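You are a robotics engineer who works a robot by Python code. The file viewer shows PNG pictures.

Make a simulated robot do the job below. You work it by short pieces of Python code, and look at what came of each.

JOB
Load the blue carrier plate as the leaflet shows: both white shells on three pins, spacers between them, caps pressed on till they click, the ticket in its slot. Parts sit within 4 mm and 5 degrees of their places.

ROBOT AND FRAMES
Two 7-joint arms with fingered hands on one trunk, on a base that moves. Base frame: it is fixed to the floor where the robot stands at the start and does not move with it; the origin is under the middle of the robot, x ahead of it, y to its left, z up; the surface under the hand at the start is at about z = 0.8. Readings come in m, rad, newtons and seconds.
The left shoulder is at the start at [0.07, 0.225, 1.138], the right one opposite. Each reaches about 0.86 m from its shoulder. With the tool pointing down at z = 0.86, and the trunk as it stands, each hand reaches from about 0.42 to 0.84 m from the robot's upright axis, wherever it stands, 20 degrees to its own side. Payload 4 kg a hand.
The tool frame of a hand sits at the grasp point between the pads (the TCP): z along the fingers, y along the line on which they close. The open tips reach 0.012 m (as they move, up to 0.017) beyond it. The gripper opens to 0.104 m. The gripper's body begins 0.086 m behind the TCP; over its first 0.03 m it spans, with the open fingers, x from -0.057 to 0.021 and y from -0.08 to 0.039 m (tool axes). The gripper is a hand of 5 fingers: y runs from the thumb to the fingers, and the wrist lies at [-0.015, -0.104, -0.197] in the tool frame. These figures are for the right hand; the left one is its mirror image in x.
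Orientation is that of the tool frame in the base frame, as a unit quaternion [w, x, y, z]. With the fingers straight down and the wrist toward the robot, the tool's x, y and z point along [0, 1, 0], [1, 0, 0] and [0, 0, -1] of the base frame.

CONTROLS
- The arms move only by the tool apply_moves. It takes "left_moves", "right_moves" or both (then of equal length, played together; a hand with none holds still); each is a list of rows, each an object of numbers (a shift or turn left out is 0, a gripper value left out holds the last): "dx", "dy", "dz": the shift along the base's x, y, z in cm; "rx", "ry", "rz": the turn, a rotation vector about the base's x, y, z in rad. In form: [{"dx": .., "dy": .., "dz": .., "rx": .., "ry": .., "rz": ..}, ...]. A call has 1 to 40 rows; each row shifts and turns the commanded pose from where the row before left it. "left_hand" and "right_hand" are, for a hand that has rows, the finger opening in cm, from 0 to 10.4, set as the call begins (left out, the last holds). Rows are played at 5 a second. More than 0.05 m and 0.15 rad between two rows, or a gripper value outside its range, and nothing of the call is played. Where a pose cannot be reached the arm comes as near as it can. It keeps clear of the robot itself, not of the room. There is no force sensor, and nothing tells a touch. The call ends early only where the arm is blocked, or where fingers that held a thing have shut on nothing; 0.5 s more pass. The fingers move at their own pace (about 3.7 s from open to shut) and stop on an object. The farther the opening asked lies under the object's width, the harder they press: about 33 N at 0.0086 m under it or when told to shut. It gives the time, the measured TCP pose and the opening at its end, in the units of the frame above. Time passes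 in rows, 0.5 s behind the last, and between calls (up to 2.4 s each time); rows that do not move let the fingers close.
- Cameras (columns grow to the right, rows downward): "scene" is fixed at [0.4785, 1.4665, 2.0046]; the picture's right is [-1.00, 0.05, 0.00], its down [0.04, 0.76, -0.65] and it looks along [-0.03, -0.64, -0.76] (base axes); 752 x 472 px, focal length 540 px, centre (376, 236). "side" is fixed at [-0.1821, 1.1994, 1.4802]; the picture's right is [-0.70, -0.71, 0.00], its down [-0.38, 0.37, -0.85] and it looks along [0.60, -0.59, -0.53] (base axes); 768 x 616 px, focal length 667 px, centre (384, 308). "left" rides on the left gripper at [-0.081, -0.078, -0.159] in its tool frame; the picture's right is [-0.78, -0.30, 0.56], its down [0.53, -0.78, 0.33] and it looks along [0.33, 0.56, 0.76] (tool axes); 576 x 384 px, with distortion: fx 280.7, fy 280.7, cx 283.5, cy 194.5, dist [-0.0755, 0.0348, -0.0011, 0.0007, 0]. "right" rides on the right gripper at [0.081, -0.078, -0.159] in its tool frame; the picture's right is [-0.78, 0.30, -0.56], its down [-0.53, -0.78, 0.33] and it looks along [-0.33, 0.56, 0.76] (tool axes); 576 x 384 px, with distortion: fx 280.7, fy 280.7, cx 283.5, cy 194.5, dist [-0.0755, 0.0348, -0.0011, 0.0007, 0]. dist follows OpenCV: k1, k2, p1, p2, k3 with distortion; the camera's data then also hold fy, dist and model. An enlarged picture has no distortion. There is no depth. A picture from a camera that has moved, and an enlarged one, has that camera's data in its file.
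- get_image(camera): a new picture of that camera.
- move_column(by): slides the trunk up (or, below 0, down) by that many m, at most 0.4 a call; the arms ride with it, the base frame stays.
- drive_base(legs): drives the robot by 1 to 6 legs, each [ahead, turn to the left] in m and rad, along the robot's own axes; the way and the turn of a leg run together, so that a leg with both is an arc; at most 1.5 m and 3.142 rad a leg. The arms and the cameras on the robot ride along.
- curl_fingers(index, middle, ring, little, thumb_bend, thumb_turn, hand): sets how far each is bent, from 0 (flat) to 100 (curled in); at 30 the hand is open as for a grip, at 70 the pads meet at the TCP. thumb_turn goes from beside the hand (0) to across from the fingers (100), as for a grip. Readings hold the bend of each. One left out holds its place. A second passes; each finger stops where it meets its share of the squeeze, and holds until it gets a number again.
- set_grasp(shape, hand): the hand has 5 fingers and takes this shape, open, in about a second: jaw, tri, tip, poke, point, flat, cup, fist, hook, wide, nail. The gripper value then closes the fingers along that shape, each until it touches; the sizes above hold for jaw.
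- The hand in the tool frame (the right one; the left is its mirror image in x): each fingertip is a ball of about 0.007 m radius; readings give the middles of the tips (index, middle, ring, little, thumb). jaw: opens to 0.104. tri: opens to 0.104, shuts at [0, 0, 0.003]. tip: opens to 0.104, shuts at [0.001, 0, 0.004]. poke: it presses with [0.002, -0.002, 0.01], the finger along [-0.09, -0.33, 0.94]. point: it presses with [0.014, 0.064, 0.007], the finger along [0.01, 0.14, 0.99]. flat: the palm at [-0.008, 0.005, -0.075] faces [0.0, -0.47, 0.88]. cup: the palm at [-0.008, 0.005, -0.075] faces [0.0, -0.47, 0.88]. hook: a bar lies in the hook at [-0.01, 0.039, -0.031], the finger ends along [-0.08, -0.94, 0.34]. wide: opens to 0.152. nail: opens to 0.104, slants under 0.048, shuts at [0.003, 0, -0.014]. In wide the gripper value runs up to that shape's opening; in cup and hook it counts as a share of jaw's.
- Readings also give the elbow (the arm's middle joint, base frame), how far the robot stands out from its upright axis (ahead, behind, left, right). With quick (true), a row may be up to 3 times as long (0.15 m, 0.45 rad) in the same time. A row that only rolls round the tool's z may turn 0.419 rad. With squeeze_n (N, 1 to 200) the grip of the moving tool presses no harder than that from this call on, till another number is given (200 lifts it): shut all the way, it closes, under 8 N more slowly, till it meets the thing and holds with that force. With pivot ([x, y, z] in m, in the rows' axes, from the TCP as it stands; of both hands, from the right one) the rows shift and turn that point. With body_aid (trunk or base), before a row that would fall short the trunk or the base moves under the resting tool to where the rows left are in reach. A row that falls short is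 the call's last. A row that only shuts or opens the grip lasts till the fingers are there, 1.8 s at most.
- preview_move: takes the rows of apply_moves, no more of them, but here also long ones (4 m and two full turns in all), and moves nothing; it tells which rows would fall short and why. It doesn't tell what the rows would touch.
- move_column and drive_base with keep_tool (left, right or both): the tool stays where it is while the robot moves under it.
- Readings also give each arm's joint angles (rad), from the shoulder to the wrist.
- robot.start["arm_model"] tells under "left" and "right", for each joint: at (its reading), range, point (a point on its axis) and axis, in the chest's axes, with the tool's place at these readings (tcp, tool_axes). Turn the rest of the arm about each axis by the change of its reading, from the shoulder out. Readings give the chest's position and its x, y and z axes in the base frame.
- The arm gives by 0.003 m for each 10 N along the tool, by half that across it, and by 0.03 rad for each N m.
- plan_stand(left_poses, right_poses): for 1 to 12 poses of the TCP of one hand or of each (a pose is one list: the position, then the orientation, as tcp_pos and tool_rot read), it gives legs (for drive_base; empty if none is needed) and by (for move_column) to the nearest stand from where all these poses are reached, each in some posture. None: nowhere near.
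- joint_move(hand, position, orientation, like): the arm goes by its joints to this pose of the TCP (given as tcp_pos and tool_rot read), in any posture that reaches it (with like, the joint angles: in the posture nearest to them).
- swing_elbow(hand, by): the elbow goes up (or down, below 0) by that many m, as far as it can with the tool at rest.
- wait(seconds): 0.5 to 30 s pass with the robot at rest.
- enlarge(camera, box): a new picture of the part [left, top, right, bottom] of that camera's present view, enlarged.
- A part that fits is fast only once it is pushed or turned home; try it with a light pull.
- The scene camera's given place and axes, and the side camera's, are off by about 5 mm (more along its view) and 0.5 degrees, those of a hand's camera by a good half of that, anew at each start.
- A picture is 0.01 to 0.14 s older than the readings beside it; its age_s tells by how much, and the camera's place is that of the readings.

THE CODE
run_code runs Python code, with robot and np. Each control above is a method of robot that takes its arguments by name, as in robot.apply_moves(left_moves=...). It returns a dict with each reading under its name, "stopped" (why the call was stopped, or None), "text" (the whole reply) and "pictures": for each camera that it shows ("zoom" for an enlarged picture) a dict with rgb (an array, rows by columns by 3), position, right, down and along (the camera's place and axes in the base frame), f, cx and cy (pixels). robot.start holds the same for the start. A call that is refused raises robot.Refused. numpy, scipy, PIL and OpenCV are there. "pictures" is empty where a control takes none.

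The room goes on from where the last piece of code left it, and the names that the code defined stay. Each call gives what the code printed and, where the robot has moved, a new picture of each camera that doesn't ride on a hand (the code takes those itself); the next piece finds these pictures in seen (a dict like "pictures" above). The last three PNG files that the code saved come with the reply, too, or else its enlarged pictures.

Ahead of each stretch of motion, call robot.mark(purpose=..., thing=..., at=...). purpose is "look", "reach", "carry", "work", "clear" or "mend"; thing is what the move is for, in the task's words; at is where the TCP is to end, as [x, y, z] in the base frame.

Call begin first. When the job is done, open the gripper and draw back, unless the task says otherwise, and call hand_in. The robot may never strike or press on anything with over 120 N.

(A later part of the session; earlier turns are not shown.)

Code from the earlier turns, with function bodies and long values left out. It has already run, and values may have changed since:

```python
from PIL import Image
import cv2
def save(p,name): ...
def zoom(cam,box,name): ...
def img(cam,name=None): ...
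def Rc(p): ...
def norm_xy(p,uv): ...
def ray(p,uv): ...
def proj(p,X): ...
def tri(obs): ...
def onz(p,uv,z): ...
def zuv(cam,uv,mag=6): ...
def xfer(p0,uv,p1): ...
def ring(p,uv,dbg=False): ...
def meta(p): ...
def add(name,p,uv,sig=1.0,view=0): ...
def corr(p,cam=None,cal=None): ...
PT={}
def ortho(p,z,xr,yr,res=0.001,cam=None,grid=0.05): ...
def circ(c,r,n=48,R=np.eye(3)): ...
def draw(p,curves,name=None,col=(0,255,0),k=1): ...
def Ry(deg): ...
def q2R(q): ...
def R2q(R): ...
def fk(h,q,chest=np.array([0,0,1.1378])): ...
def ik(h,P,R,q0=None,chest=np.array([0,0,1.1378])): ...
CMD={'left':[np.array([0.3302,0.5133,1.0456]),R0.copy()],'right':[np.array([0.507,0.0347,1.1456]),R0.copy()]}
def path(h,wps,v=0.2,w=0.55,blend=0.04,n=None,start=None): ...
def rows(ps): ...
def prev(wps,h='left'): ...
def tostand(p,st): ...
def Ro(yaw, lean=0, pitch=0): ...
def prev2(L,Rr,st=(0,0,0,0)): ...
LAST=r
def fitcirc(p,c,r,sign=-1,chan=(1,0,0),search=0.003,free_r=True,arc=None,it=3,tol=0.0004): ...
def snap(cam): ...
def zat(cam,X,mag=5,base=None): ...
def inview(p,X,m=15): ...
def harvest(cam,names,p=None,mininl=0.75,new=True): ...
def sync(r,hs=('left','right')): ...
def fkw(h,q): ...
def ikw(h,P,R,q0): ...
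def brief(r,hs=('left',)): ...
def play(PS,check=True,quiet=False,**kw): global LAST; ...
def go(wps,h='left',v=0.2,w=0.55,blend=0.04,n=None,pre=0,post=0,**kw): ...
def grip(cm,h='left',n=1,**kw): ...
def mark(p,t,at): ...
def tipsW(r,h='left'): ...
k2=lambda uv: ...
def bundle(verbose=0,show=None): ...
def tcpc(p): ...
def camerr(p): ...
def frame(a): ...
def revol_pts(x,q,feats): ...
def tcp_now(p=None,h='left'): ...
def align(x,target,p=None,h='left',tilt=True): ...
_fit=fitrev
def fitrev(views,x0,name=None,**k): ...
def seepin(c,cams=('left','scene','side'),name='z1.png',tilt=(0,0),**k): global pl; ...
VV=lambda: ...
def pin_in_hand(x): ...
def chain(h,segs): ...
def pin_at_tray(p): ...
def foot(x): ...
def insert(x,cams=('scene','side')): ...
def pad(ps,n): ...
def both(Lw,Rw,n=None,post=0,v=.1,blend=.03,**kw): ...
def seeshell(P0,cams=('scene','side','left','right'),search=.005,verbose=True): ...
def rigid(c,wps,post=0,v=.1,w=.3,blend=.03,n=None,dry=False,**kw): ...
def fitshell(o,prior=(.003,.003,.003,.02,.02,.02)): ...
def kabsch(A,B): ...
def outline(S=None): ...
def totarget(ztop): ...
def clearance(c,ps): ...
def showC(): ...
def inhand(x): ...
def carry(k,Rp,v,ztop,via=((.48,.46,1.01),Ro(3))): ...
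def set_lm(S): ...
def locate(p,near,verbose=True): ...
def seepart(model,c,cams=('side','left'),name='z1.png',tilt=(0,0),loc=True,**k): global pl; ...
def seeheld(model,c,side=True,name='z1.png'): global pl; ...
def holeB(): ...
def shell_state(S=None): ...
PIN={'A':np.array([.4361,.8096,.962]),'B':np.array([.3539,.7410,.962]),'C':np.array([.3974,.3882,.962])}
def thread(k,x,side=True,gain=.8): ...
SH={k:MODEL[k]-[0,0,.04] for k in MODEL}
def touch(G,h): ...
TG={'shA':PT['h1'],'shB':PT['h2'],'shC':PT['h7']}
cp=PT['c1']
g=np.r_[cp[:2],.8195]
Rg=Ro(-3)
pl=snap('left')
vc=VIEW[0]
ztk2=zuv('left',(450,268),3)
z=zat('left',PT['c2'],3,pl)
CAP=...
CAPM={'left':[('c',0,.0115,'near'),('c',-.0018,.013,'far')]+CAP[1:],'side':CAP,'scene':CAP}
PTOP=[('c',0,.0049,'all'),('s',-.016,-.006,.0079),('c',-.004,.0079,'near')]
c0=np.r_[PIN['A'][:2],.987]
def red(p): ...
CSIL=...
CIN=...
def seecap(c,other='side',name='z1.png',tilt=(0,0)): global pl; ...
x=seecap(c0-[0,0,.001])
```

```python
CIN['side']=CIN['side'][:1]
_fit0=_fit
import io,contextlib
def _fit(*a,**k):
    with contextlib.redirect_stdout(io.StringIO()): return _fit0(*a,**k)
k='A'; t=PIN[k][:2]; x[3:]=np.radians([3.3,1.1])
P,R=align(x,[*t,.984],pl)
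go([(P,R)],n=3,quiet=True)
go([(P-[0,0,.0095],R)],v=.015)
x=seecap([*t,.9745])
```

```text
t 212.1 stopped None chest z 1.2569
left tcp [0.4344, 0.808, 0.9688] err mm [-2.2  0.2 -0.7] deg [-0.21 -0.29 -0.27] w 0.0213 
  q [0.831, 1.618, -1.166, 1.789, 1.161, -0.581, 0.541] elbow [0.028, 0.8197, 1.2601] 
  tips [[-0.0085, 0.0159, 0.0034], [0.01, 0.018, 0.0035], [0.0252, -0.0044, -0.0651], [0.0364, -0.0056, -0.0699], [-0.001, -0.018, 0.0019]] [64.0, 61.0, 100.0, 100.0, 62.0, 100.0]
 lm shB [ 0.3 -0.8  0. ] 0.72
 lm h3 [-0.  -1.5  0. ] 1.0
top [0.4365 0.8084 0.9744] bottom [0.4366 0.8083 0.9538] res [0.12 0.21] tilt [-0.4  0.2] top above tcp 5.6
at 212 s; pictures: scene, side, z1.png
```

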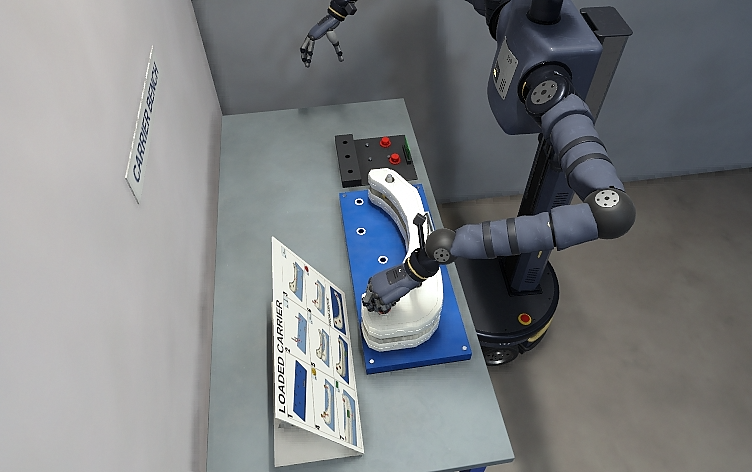

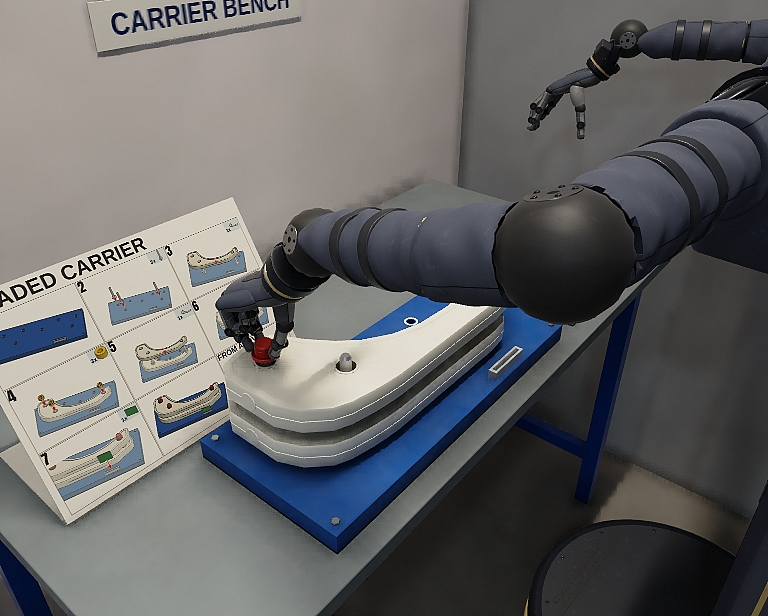

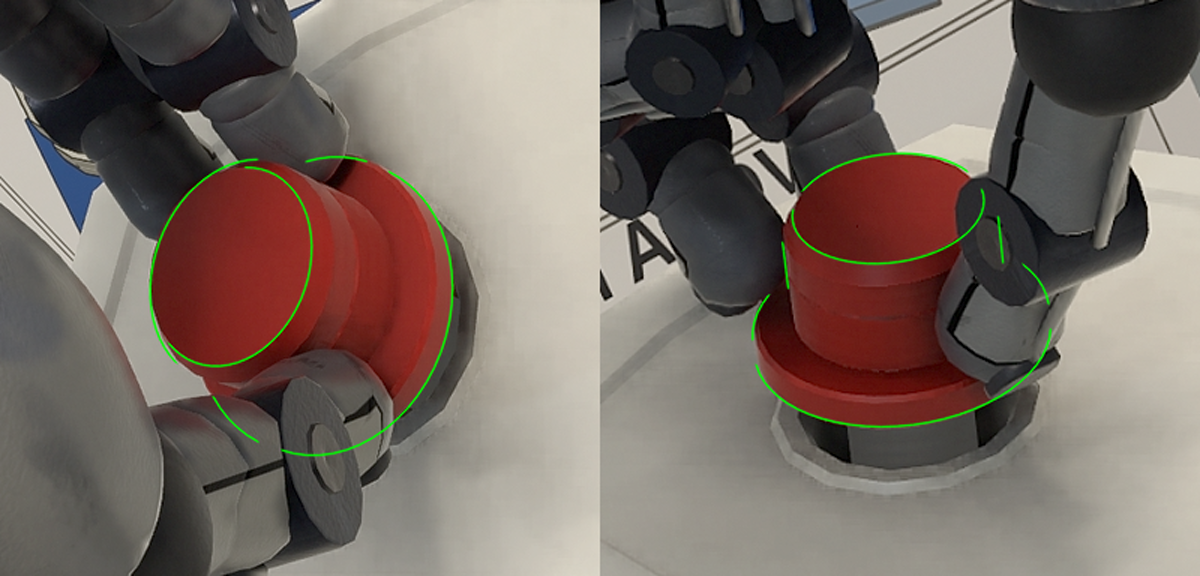

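```python
P,R=CMD['left']; mark('work','cap',P-[0,0,.01])
go([(P+[0,.0005,-.010],R)],v=.015)
x=seecap([*t,.966])
```

```text
t 213.6 stopped None chest z 1.2575
left tcp [0.4349, 0.8086, 0.9632] err mm [-1.7  0.3  3.7] deg [-0.12 -0.36 -0.26] w 0.0219 
  q [0.82, 1.613, -1.173, 1.782, 1.145, -0.567, 0.552] elbow [0.0285, 0.8193, 1.2583] 
  tips [[-0.0085, 0.0159, 0.0034], [0.01, 0.018, 0.0035], [0.0252, -0.0044, -0.0651], [0.0364, -0.0056, -0.0699], [0.0001, -0.017, 0.0019]] [64.0, 61.0, 100.0, 100.0, 61.0, 100.0]
 lm shB [1.3 0.9 0. ] 0.72
 lm h3 [1.  0.4 0. ] 1.0
top [0.4359 0.8089 0.9693] bottom [0.4358 0.8091 0.9487] res [0.11 0.27] tilt [ 0.3 -0.5] top above tcp 5.9
at 214 s; pictures: scene, side, z1.png
```

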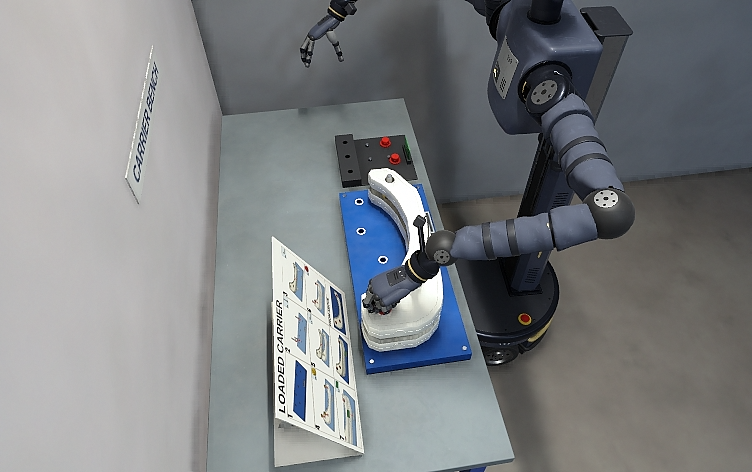

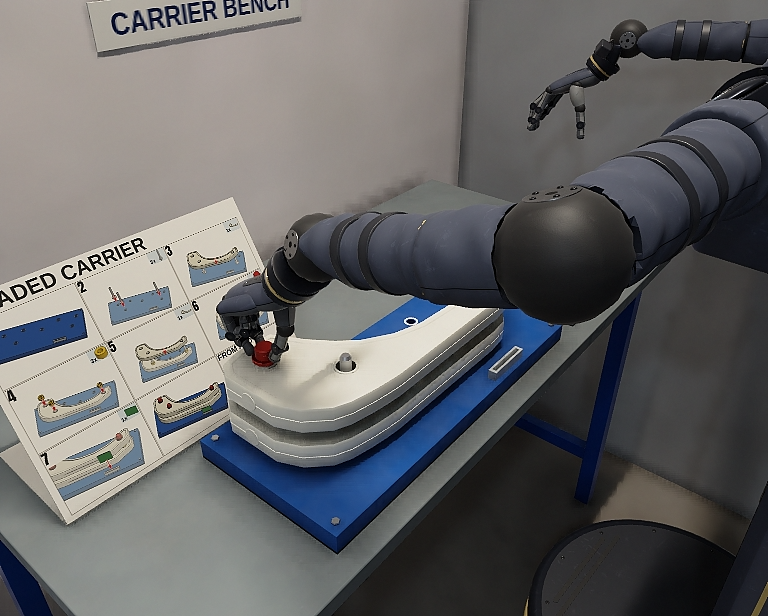

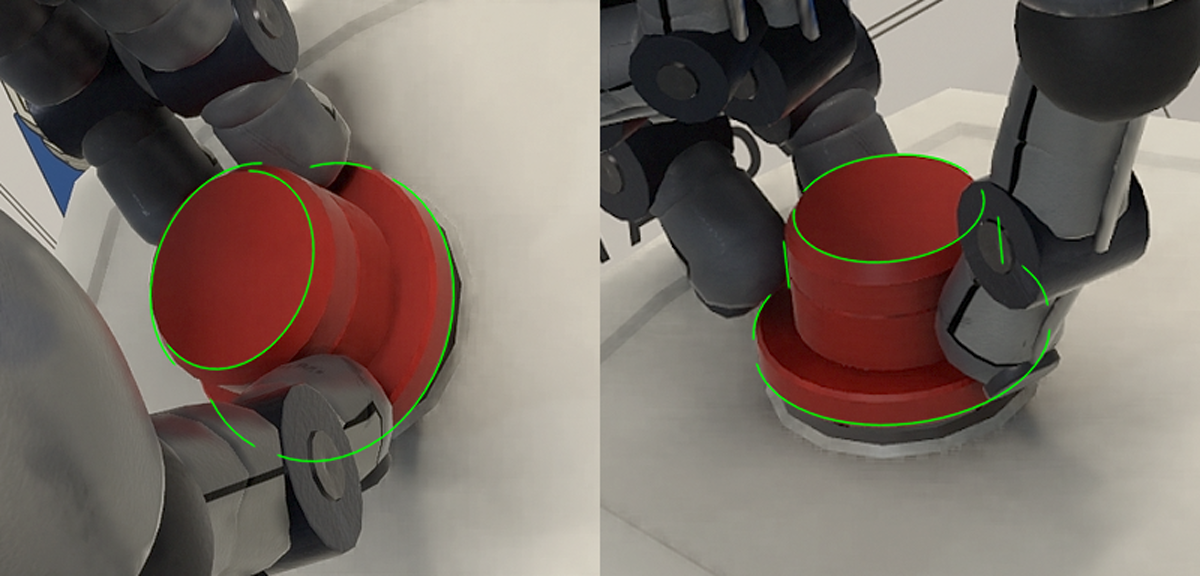

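```python
P,R=CMD['left']
go([(P+[0,0,-.004],R)],n=2)
x=seecap([*t,.967])
```

```text
t 214.3 stopped None chest z 1.2553
left tcp [0.4353, 0.8084, 0.9631] err mm [-1.3  0.1  7.6] deg [ 0.12 -0.42 -0.1 ] w 0.022 
  q [0.82, 1.607, -1.171, 1.777, 1.138, -0.567, 0.555] elbow [0.026, 0.8215, 1.2576] 
  tips [[-0.0085, 0.0159, 0.0034], [0.01, 0.018, 0.0035], [0.0252, -0.0044, -0.0651], [0.0364, -0.0056, -0.0699], [0.0, -0.0173, 0.0021]] [64.0, 61.0, 100.0, 100.0, 61.0, 100.0]
 lm shB [0.7 1.1 0. ] 0.7
 lm h3 [0.2 0.5 0. ] 1.0
top [0.4362 0.8088 0.9693] bottom [0.4361 0.8089 0.9487] res [0.02 0.17] tilt [ 0.3 -0.5] top above tcp 5.9
at 214 s; pictures: scene, side, z1.png
```

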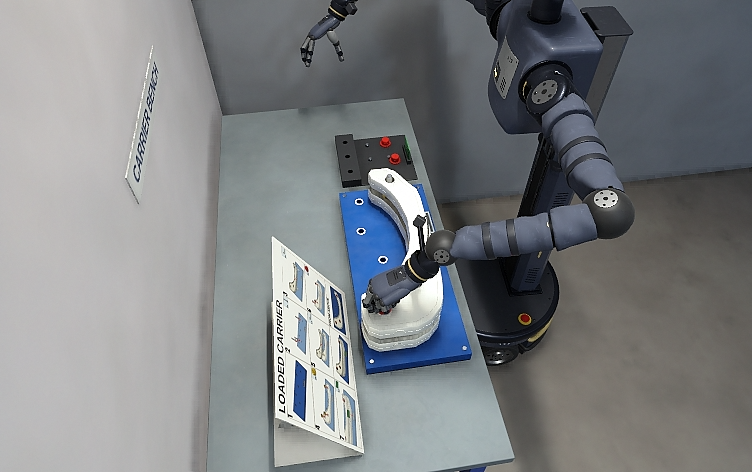

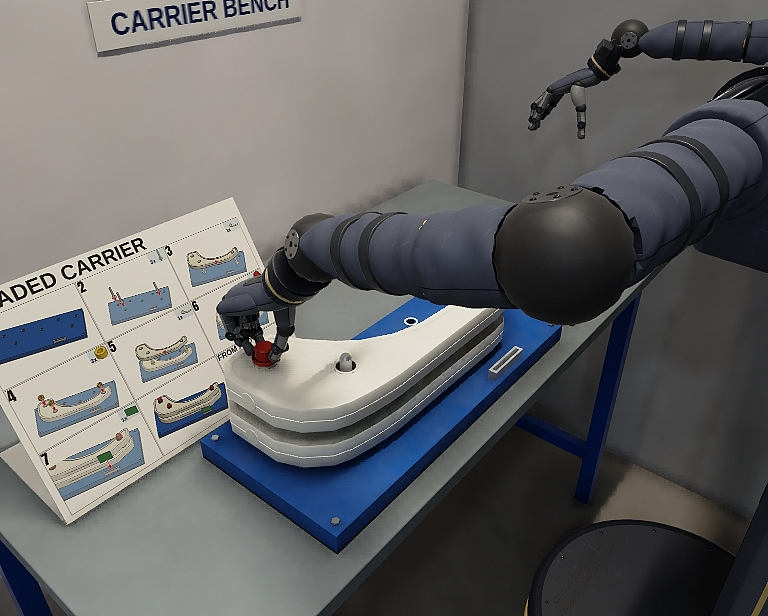

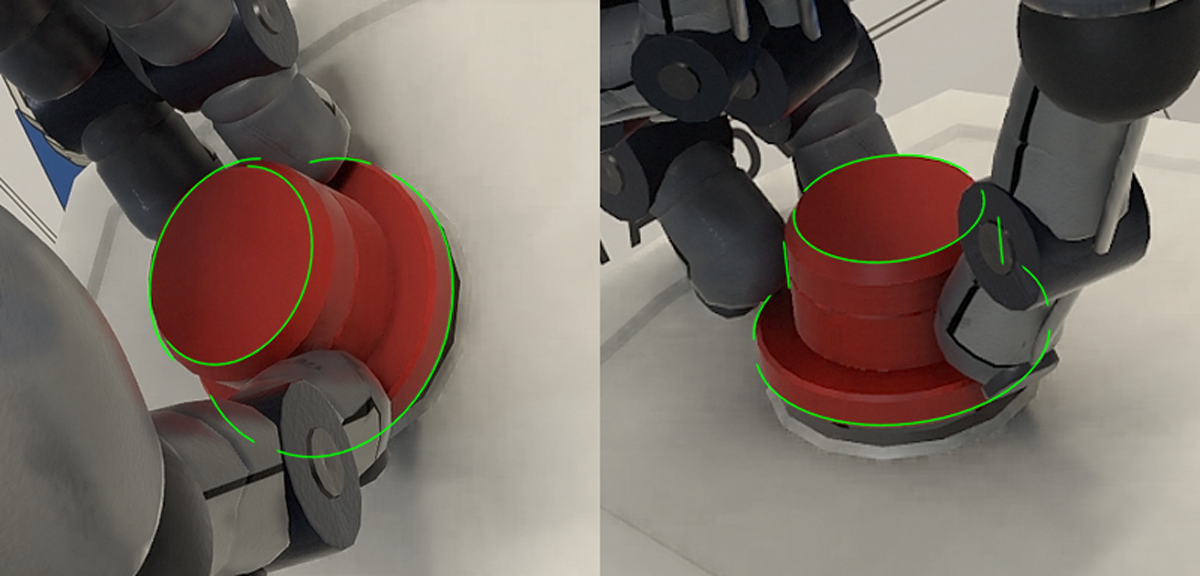

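```python
def patch(cam,X): 
    z=zat(cam,X,6); u,v_=proj(corr(z),X).astype(int); return z,(max(u-110,0),max(v_-70,0))
def shiftz(z0,z1,o,X):
    f=lambda z: cv2.GaussianBlur(z['rgb'].astype(np.float32).mean(2),(0,0),1)[o[1]:o[1]+140,o[0]:o[0]+220]
    g=lambda a: cv2.Sobel(a,cv2.CV_32F,0,1)
    m=cv2.matchTemplate(g(f(z1)),g(f(z0))[25:-25,4:-4],cv2.TM_CCOEFF_NORMED)[:,4]; j=m.argmax()
    sc=(proj(corr(z0),np.array(X)+[0,0,.001])-proj(corr(z0),X))[1]; return round((j-25)/sc,1),round(float(m.max()),2)
XA=np.array([.41,.858,.915]); z0,o0=patch('side',XA)
P,R=CMD['left']; mark('work','cap',P+[0,0,.0113])
go([(P+[0,0,.0113],R)],n=4)
x=seecap([*t,.9715]); z1,_=patch('side',XA); print('shell rose by',shiftz(z0,z1,o0,XA))
Image.fromarray(np.hstack([z0['rgb'][:,100:650],z1['rgb'][:,100:650]])).save('z2.png')
```

```text
t 215.5 stopped None chest z 1.257
left tcp [0.4358, 0.8092, 0.9649] err mm [-0.8  0.9 -1.9] deg [-0.05 -0.27 -0.1 ] w 0.0219 
  q [0.822, 1.614, -1.164, 1.785, 1.15, -0.579, 0.548] elbow [0.0276, 0.8189, 1.2585] 
  tips [[-0.0085, 0.0159, 0.0034], [0.01, 0.018, 0.0035], [0.0252, -0.0044, -0.0651], [0.0364, -0.0056, -0.0699], [0.0, -0.0173, 0.0021]] [64.0, 61.0, 100.0, 100.0, 61.0, 100.0]
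 lm shB [2.5 2.  0. ] 0.67
 lm h3 [1.  1.3 0. ] 1.0
top [0.4371 0.8086 0.9705] bottom [0.4369 0.8088 0.9501] res [0.03 0.22] tilt [ 0.6 -0.5] top above tcp 5.9
shell rose by (np.float64(1.7), 0.78)
at 215 s; pictures: scene, side, z1.png, z2.png
```

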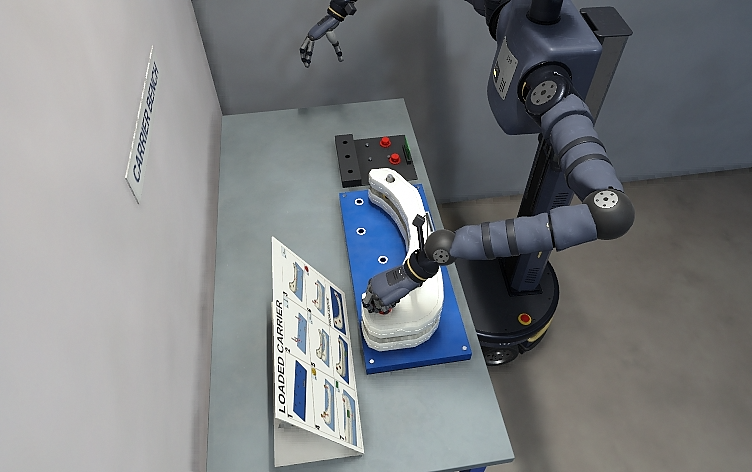

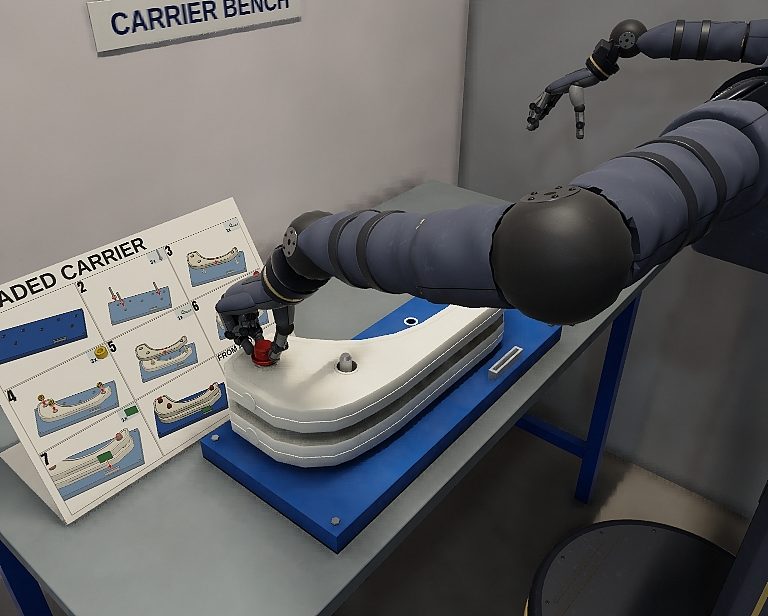

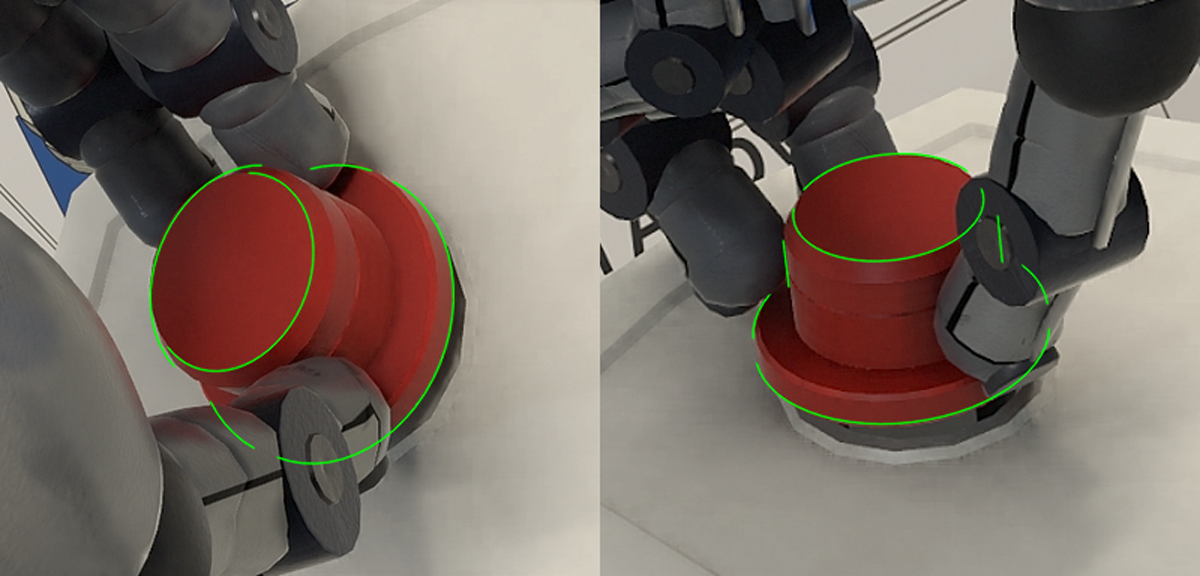

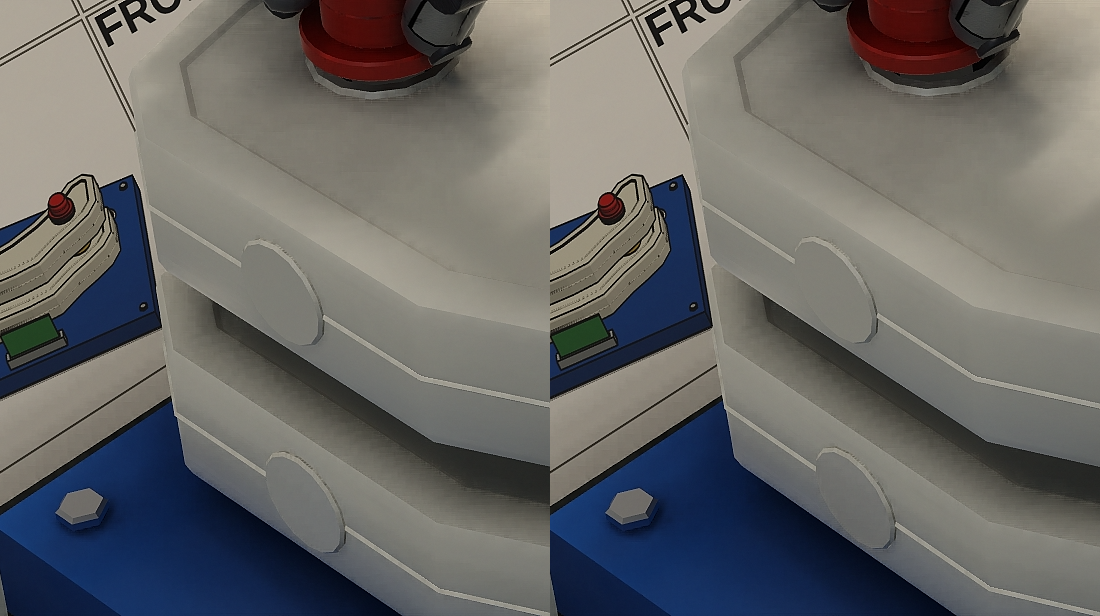

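```python
P,R=CMD['left']
go([(P+[0,0,-.0033],R)],n=2,quiet=True)
P,R=CMD['left']; mark('clear','cap',P+[0,0,.05])
grip(4.4,quiet=True)
cp=PT['c3']; g=np.r_[cp[:2],.8195]; Rg=Ro(-15); mark('reach','cap',g)
go([(P+[0,0,.05],R),((.47,.42,1.012),Ro(-5)),(g+[0,.03,.17],Rg),(g+[0,0,.05],Rg)],v=.2,blend=[.02,.12,.06],post=1)
o=seeshell({k:SH[k] for k in('shB','shC')},cams=('scene','side'),verbose=False); fitshell(o); E={k:np.round((SH[k]-TG[k])*1000,1) for k in SH}; print(E)
set_lm({k:SH[k] for k in('shB','shC')})
def capfix(k,name):
    c=np.r_[PIN[k][:2],.9693]; Z={cam:zat(cam,c-[0,0,.01],7) for cam in('scene','side')}
    x=_fit([(red(z),CSIL[cam]) for cam,z in Z.items()]+[(z,CIN[cam]) for cam,z in Z.items()],np.r_[c,0,0],searches=(.002,.001,.0007)); print('cap',k,x[:3],np.degrees(x[3:]))
    Image.fromarray(np.hstack([z['rgb'][z['rgb'].shape[0]//2-180:z['rgb'].shape[0]//2+180,180:580] for z in Z.values()])).save(name); return x
capfix('A','z2.png')
pl=snap('left'); camerr(pl); save(pl,'l.png')
def capunder(cp):
    z=zat('left',cp,3.5,pl); x=_fit([(red(z),CSIL['left']),(z,CIN['left'])],[*cp[:2],.8253,0,0],prior=(.01,.01,.00002,.0001,.0001)); d=x[:3]-tcpc(pl)[0]; print('cap-tcp',d*1000); return d
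d=capunder(cp)
```

```text
t 222.8 stopped None chest z 1.2575
left tcp [0.3894, 0.0762, 0.8685] err mm [ 0.6  1.4 -1. ] deg [ 0.07 -0.09  0.3 ] w 0.0442 
  q [0.939, -0.173, -1.614, 1.52, 0.311, -1.489, 1.4] elbow [0.2994, 0.4245, 1.0681] 
  tips [[-0.0081, 0.0293, 0.0036], [0.0093, 0.0289, 0.0037], [0.0244, -0.0067, -0.0549], [0.0374, -0.0091, -0.0624], [-0.0002, -0.0295, 0.0032]] [53.0, 53.0, 95.0, 96.0, 53.0, 100.0]
d [ 0.1 -0.1 -0.1] [ 0.01 -0.01  0.01] res [-0.1 -0.5 -0.1  0.4  0.2  0.1 -0.2 -0.1]
{'shA': array([0.4371, 0.8086, 0.9439]), 'shB': array([0.3544, 0.7399, 0.9438]), 'shC': array([0.3959, 0.3869, 0.9437])} tilt [-0.06 -0.01]
{'shA': array([  0.9,  -1.1, 111.8]), 'shB': array([  0.6,  -0.4, 111.8]), 'shC': array([ -1.5,  -0.7, 111.7])}
cap A [0.4365 0.8095 0.9692] [ 0.1038 -0.1552]
cam tcp [0.3898 0.0748 0.8704] err mm [ 1.1 -0.   0.9] deg [ 0.08 -0.04  0.26]
cap-tcp [  0.5008   0.042  -45.1405]
at 223 s; pictures: scene, side, z2.png, l.png
```

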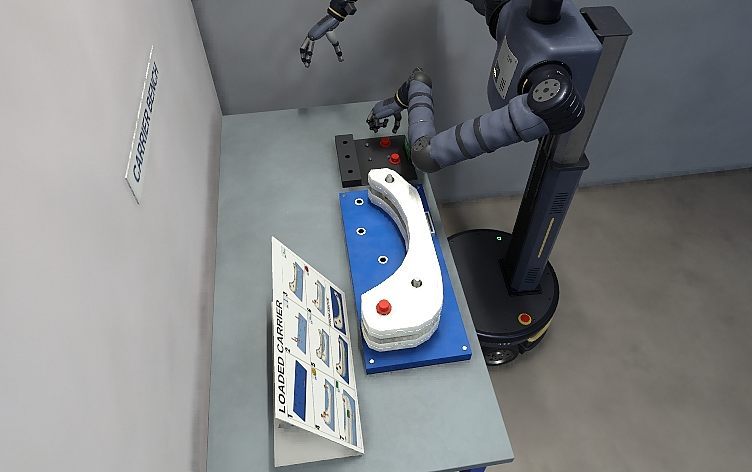

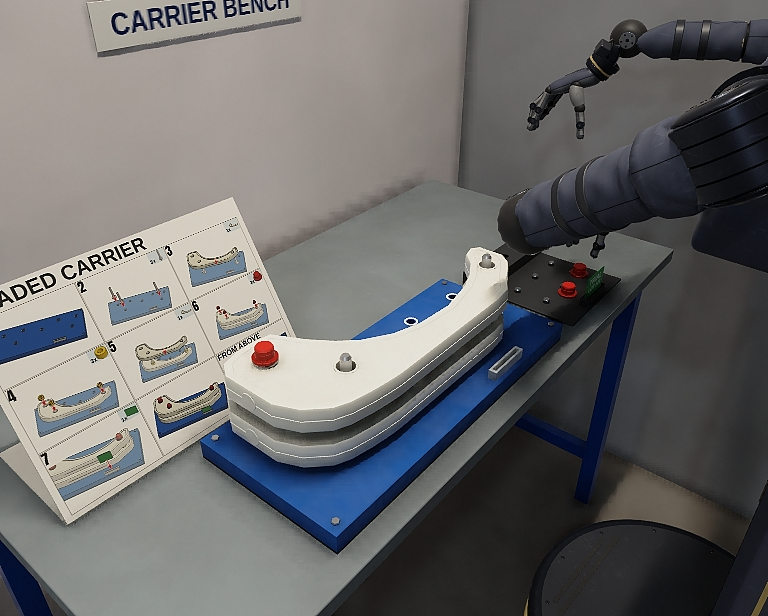

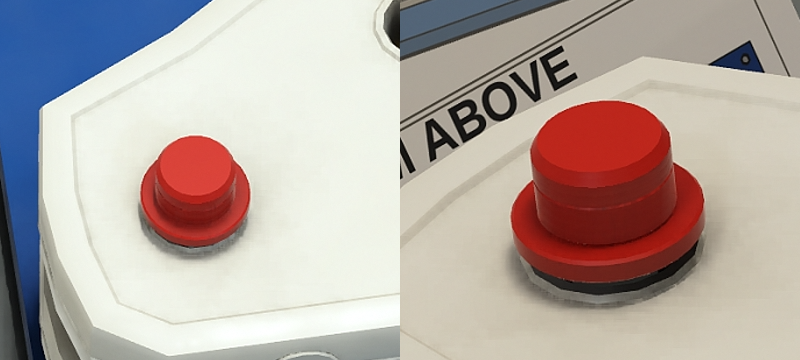

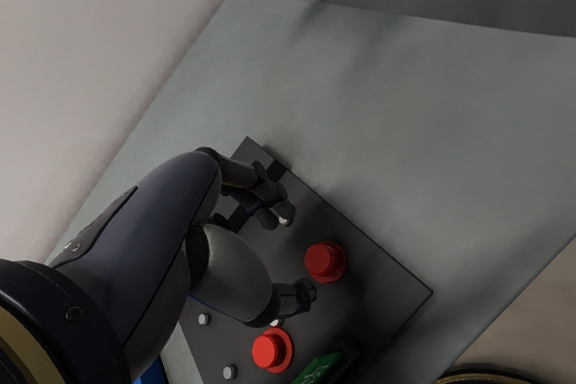

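```python
g1=zuv('side',(119,436),14); save(g1,'z1.png')
g2=zuv('side',(166,406),14); save(g2,'z2.png')
for k in 'BC':
    xx=fitrev([(zat(cam,PIN[k]-[0,0,.01],7),PTOP) for cam in('scene','side')],np.r_[PIN[k][:2],.9618,0,0],searches=(.0015,.001,.0007),prior=(.003,.003,.003,.0001,.0001),name='z3.png'); PIN[k]=xx[:3]; print(k,xx[:3])
```

```text
B [0.3542 0.7402 0.9615]
C [0.3973 0.3873 0.9615]
at 223 s; pictures: z1.png, z2.png, z3.png
```

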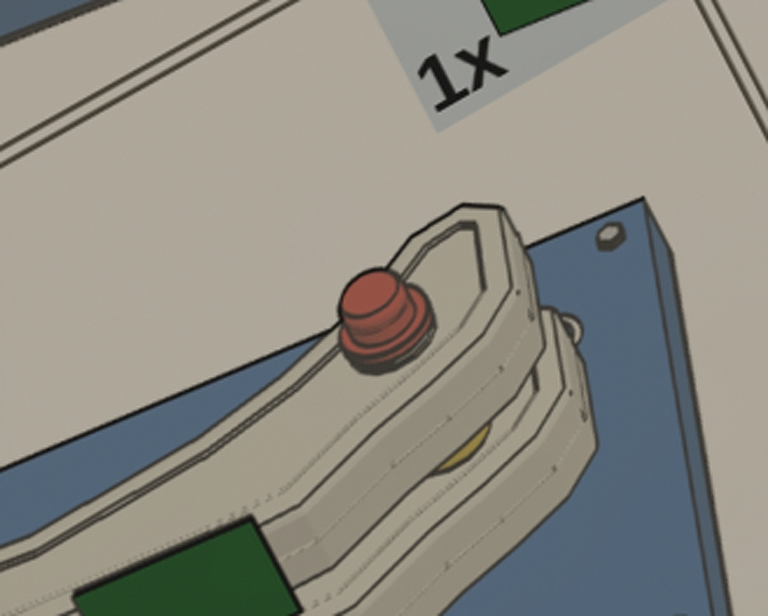

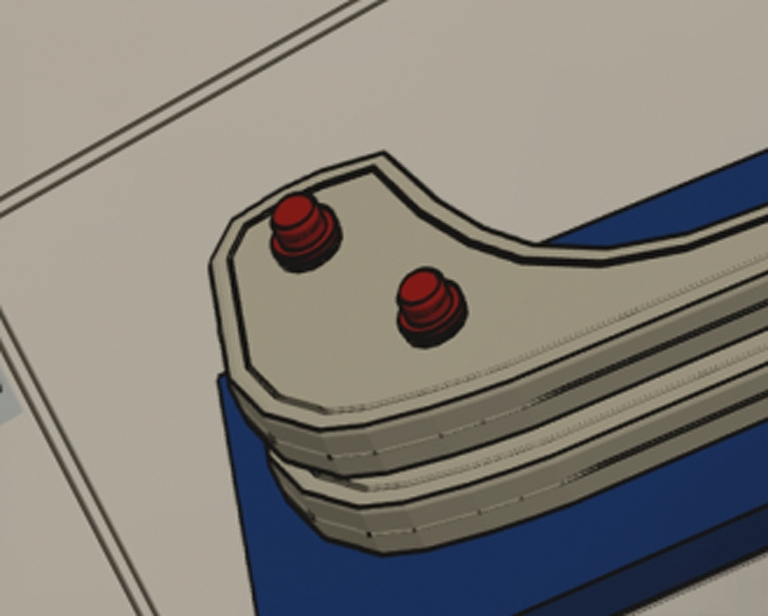

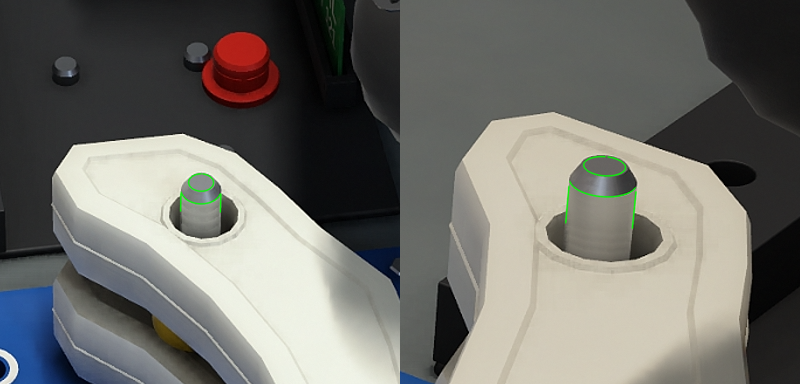

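```python
go([(g+[0,-.0003,0],Ro(-15,0,-2))],v=.07)
grip(1.5,squeeze_n=14)
assert .018<LAST['left_gripper_width']<.028
k='B'; t=PIN[k][:2]
mark('carry','cap',[*t,.963])
carry('B',Ro(5,0,-3),np.array([.0008,.001,-.0058]),.9865,via=((.48,.44,1.012),Ro(-3,0,-2.5)))
x=seecap([*t,.9865]); print((x[:2]-t)*1000)
```

```text
t 224.4 stopped None chest z 1.2571
left tcp [0.3883, 0.0736, 0.819] err mm [-0.5 -0.9 -0.5] deg [ 0.08 -0.14 -0.11] w 0.0442 
  q [0.778, -0.169, -1.599, 1.426, 0.117, -1.395, 1.353] elbow [0.2637, 0.4261, 1.0264] 
  tips [[-0.0081, 0.0293, 0.0036], [0.0093, 0.0289, 0.0037], [0.0244, -0.0067, -0.0549], [0.0374, -0.0091, -0.0624], [-0.0002, -0.0295, 0.0032]] [53.0, 53.0, 95.0, 96.0, 53.0, 100.0]
t 225.5 stopped None chest z 1.2571
left tcp [0.3884, 0.0744, 0.8192] err mm [-0.4 -0.1 -0.3] deg [-0.03 -0.37 -0.11] w 0.0224 
  q [0.78, -0.168, -1.599, 1.428, 0.117, -1.396, 1.353] elbow [0.2637, 0.4261, 1.0264] 
  tips [[-0.0091, 0.0158, 0.003], [0.0092, 0.0191, 0.0038], [0.0244, -0.0064, -0.0579], [0.0364, -0.0081, -0.0642], [-0.0002, -0.0183, 0.0028]] [64.0, 61.0, 97.0, 98.0, 61.0, 100.0]
t 231.1 stopped None chest z 1.2569
left tcp [0.3526, 0.7391, 0.9796] err mm [-1.  -0.3 -1.1] deg [-0.36 -0.18 -0.31] w 0.0187 
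  q [0.965, 1.848, -1.391, 2.162, 0.99, -0.531, 0.726] elbow [-0.039, 0.8074, 1.3028] 
  tips [[-0.0085, 0.0141, 0.0026], [0.0087, 0.0185, 0.0049], [0.0247, -0.0034, -0.0661], [0.0373, -0.0051, -0.0714], [0.0005, -0.0173, 0.0032]] [65.0, 60.0, 100.0, 100.0, 63.0, 100.0]
 lm h3 [1.3 1.4 0. ] 0.68
 lm h4 [1.2 1.2 0. ] 1.0
top [0.3546 0.7413 0.985 ] bottom [0.3541 0.7405 0.9646] res [0.27 0.32] tilt [1.4 2.4] top above tcp 5.3
[0.3891 1.0778]
at 231 s; pictures: scene, side, z1.png
```

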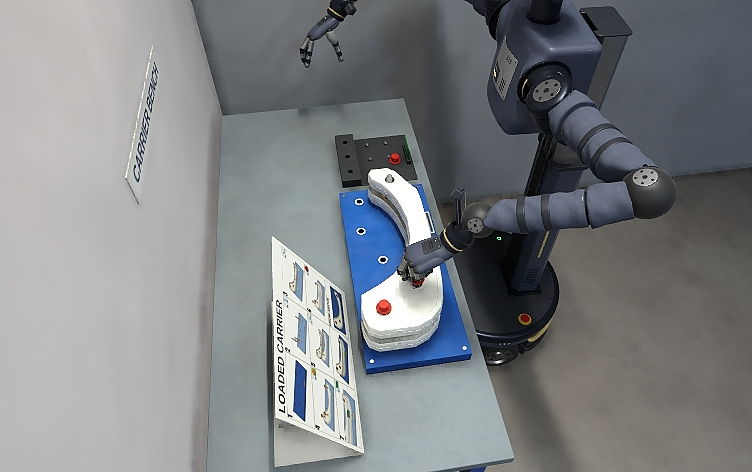

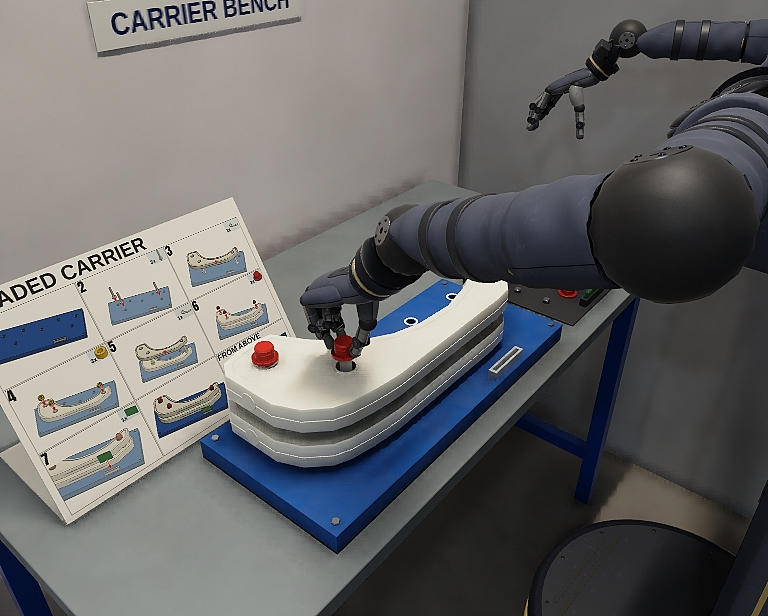

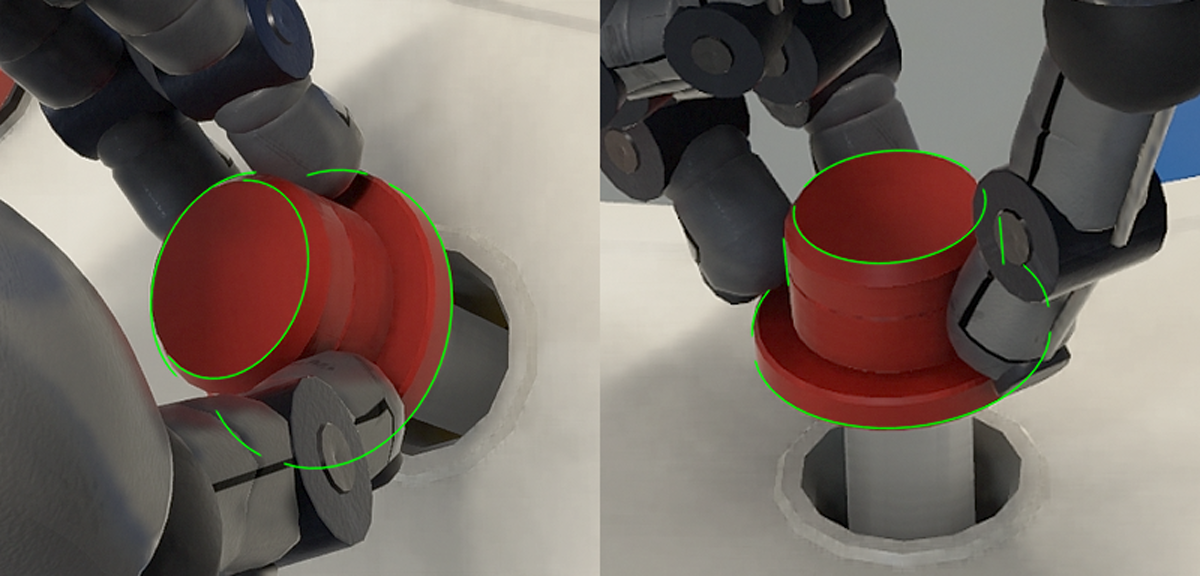

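```python
def presscap(k,x,other,Xs,pull=.0036):
    t=PIN[k][:2]; x=x.copy(); x[3:]*=.85
    P,R=align(x,[*t,.9835],pl)
    ps=chain('left',[([(P,R)],dict(n=3)),([(P-[0,0,.009],R)],dict(v=.015))]); play({'left':ps})
    x=seecap([*t,.9745],other)
    assert x[2]<.9762 and np.linalg.norm(x[:2]-t)<.002 and np.abs(x[3:]).max()<.05
    P,R=CMD['left']; P=P+np.r_[(t-x[:2])*.6,.9693-x[2]]; mark('work','cap',P)
    go([(P-[0,0,.0088],R)],v=.02)
    x=seecap([*t,.9693],other); assert x[2]<.9703
    z0,o0=patch(other,Xs)
    go([(P+[0,0,pull],R)],n=4)
    x=seecap([*t,.971],other,name='z3.png'); z1,_=patch(other,Xs); print('shell rose by',shiftz(z0,z1,o0,Xs))
    Image.fromarray(np.hstack([z0['rgb'][:,100:650],z1['rgb'][:,100:650]])).save('z2.png'); return P,R
HOME=presscap('B',x,'side',np.array([.297,.77,.915]),pull=.004)
```

```text
t 233.0 stopped None chest z 1.2574
left tcp [0.3534, 0.7384, 0.9683] err mm [ 0.1 -0.1 -1.7] deg [ 0.09 -0.15 -0.41] w 0.0183 
  q [0.983, 1.831, -1.45, 2.182, 0.803, -0.534, 0.857] elbow [-0.0338, 0.8123, 1.2944] 
  tips [[-0.0093, 0.014, 0.0027], [0.008, 0.0188, 0.0059], [0.0247, -0.0034, -0.0661], [0.0373, -0.0051, -0.0714], [0.0001, -0.018, 0.0027]] [65.0, 60.0, 100.0, 100.0, 63.0, 100.0]
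 lm h3 [-0.6 -0.1  0. ] 0.6
 lm h4 [-0.6  0.1  0. ] 0.96
top [0.3535 0.7404 0.9744] bottom [0.3537 0.7404 0.9538] res [0.12 0.14] tilt [-0.6  0.2] top above tcp 5.3
t 234.4 stopped None chest z 1.2574
left tcp [0.3533, 0.7383, 0.9633] err mm [-0.4 -0.1  7.2] deg [ 0.41 -0.3  -0.31] w 0.0206 
  q [0.983, 1.815, -1.47, 2.171, 0.759, -0.529, 0.89] elbow [-0.0324, 0.8124, 1.2936] 
  tips [[-0.0085, 0.0154, 0.0036], [0.0086, 0.0182, 0.0044], [0.0247, -0.0034, -0.0661], [0.0373, -0.0051, -0.0714], [0.0011, -0.0186, 0.0024]] [65.0, 61.0, 100.0, 100.0, 62.0, 100.0]
 lm h3 [1.3 2.  0. ] 0.56
 lm h4 [1.2 1.8 0. ] 0.8
top [0.354  0.7397 0.9687] bottom [0.3537 0.7399 0.9483] res [0.27 0.39] tilt [ 0.8 -0.7] top above tcp 5.6
t 235.4 stopped None chest z 1.2577
left tcp [0.3538, 0.7377, 0.964] err mm [ 0.1 -0.7 -4.9] deg [-0.   -0.07 -0.32] w 0.0189 
  q [0.977, 1.827, -1.457, 2.182, 0.785, -0.532, 0.873] elbow [-0.0322, 0.8133, 1.2971] 
  tips [[-0.0083, 0.0142, 0.0033], [0.0098, 0.0191, 0.0048], [0.0247, -0.0034, -0.0661], [0.0373, -0.0051, -0.0714], [0.0007, -0.0167, 0.0019]] [65.0, 60.0, 100.0, 100.0, 62.0, 100.0]
 lm h4 [1.4 0.3 0. ] 0.8
top [0.3543 0.7409 0.9694] bottom [0.3539 0.7409 0.949 ] res [0.25 0.37] tilt [1.2 0. ] top above tcp 5.1
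shell rose by (np.float64(1.4), 0.96)
at 235 s; pictures: scene, side, z1.png, z3.png, z2.png
```

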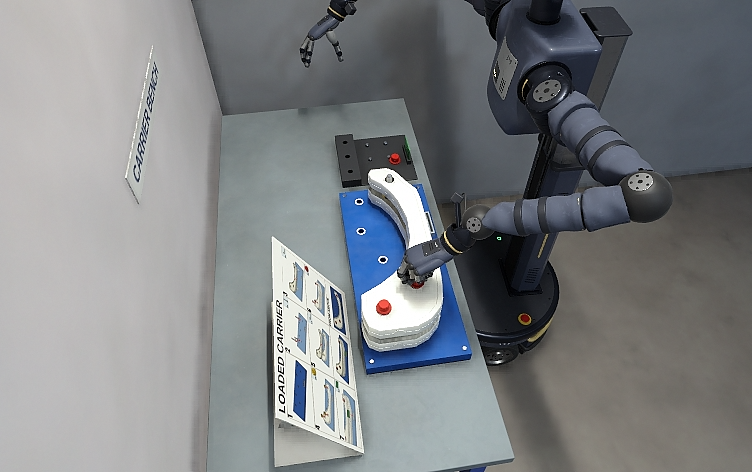

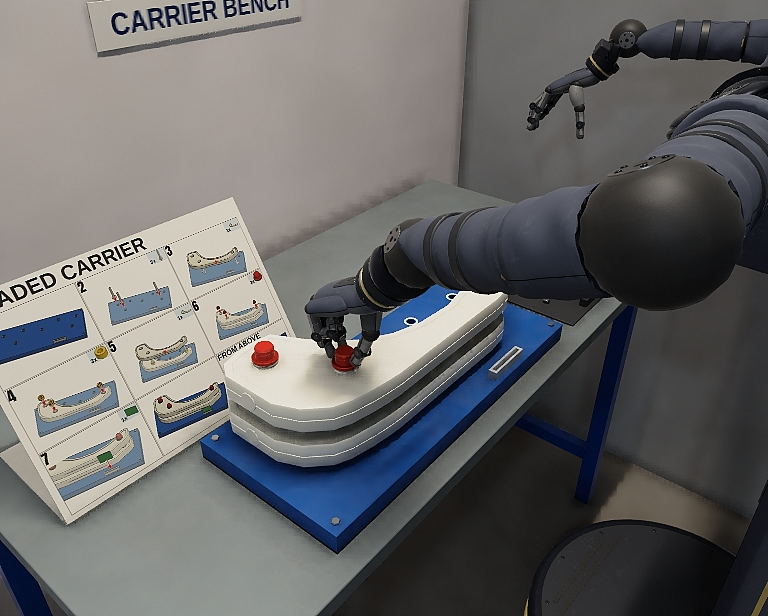

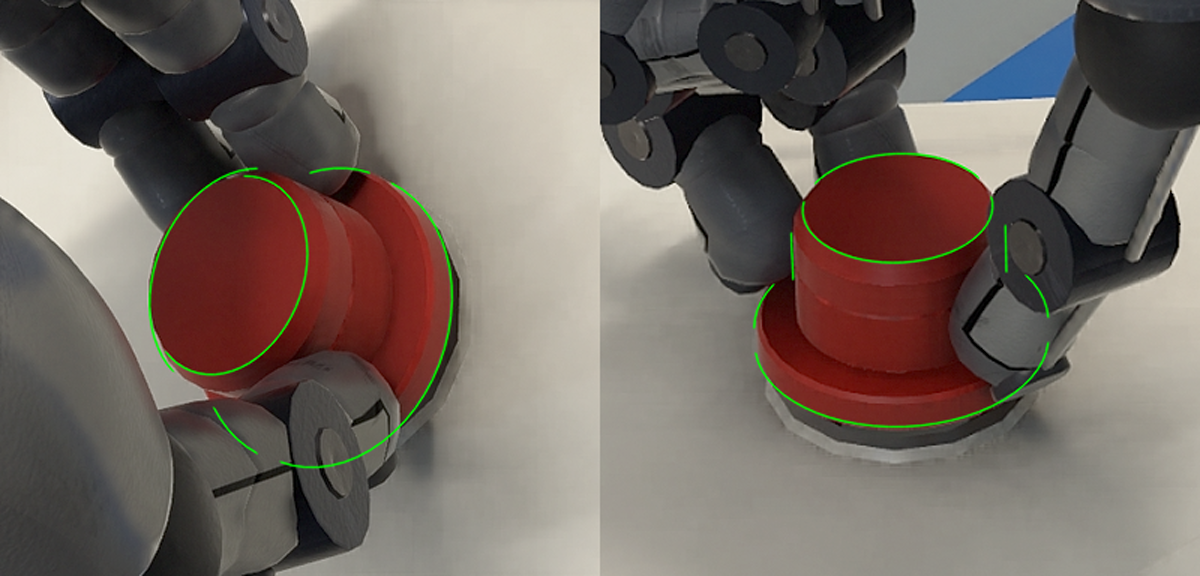

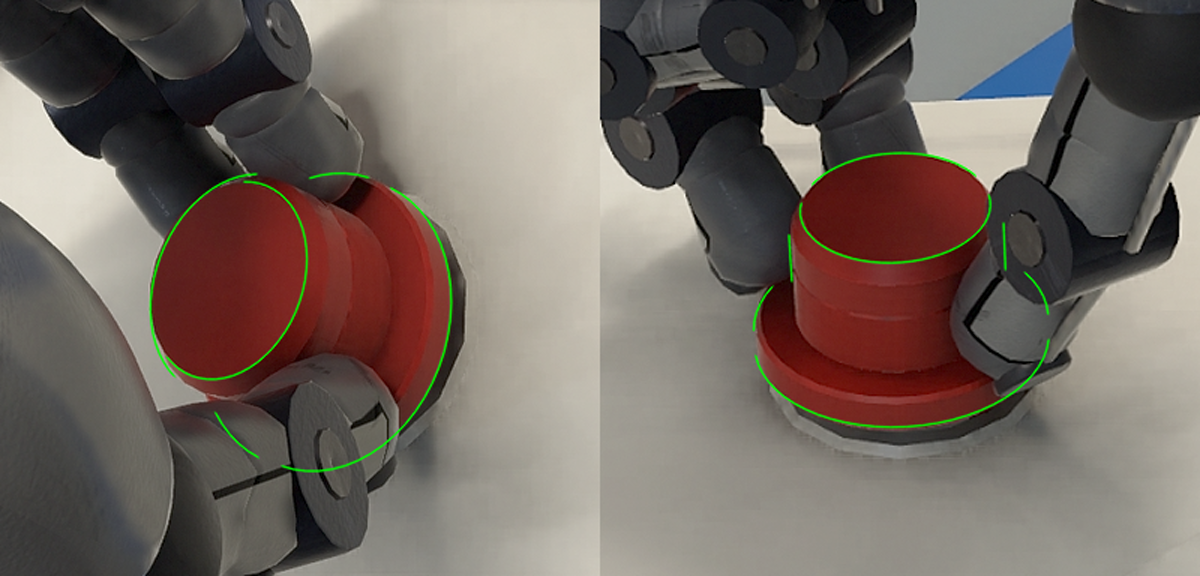

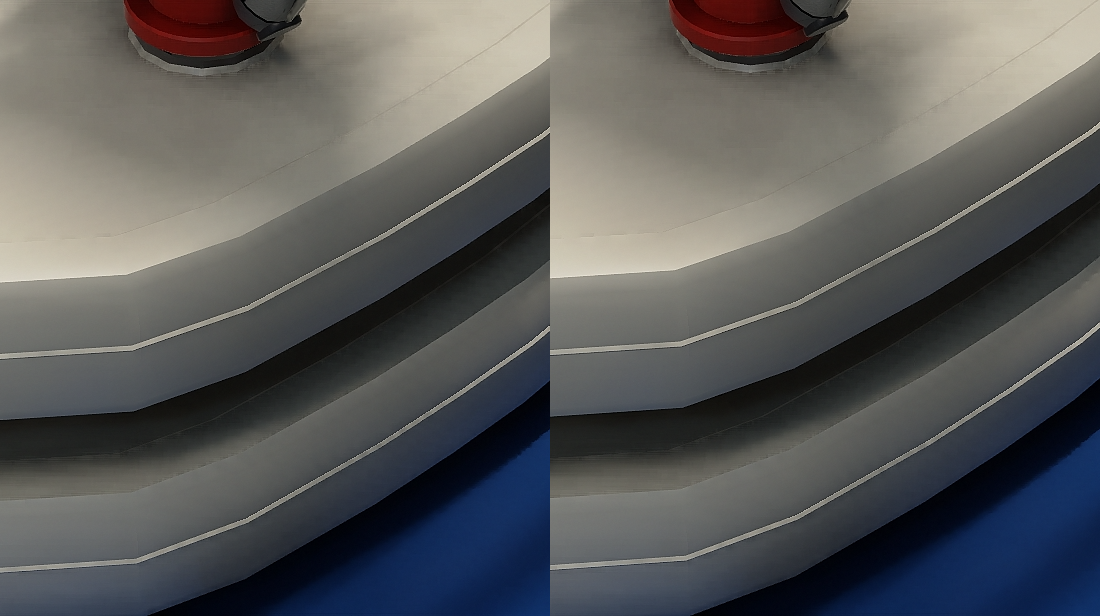

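```python
go([HOME],n=2,quiet=True)
P,R=CMD['left']; mark('clear','cap',P+[0,0,.05])
grip(4.4,quiet=True)
cp=PT['c2']; g=np.r_[cp[:2],.8212]; Rg=Ro(-82,0,-2); mark('reach','cap',g)
go([(P+[0,0,.05],R),((.46,.44,1.015),Ro(-35)),(g+[0,.02,.17],Rg),(g+[0,0,.05],Rg)],v=.19,w=.55,blend=[.02,.12,.06],post=1)
o=seeshell({k:SH[k] for k in('shC',)},cams=('scene','side'))
capfix('B','z2.png')
pl=snap('left'); camerr(pl); save(pl,'l.png'); d=capunder(cp)
```

```text
t 242.8 stopped None chest z 1.2577
left tcp [0.3612, 0.1592, 0.8702] err mm [-0.7 -0.1 -1. ] deg [-0.3   0.    0.03] w 0.0445 
  q [0.984, 0.284, -1.534, 1.768, 1.0, -0.867, -0.005] elbow [0.3039, 0.5774, 1.0824] 
  tips [[-0.0089, 0.0286, 0.0041], [0.0091, 0.0289, 0.0038], [0.0252, -0.007, -0.0551], [0.0359, -0.0081, -0.0619], [-0.0002, -0.0305, 0.0022]] [53.0, 53.0, 95.0, 96.0, 52.0, 100.0]
cap B [0.3542 0.7406 0.969 ] [-0.037  -0.0477]
cam tcp [0.3623 0.1594 0.8692] err mm [ 0.4  0.1 -2. ] deg [-0.18  0.05  0.17]
cap-tcp [  0.4858  -0.4527 -43.8486]
at 243 s; pictures: scene, side, z2.png, l.png
```

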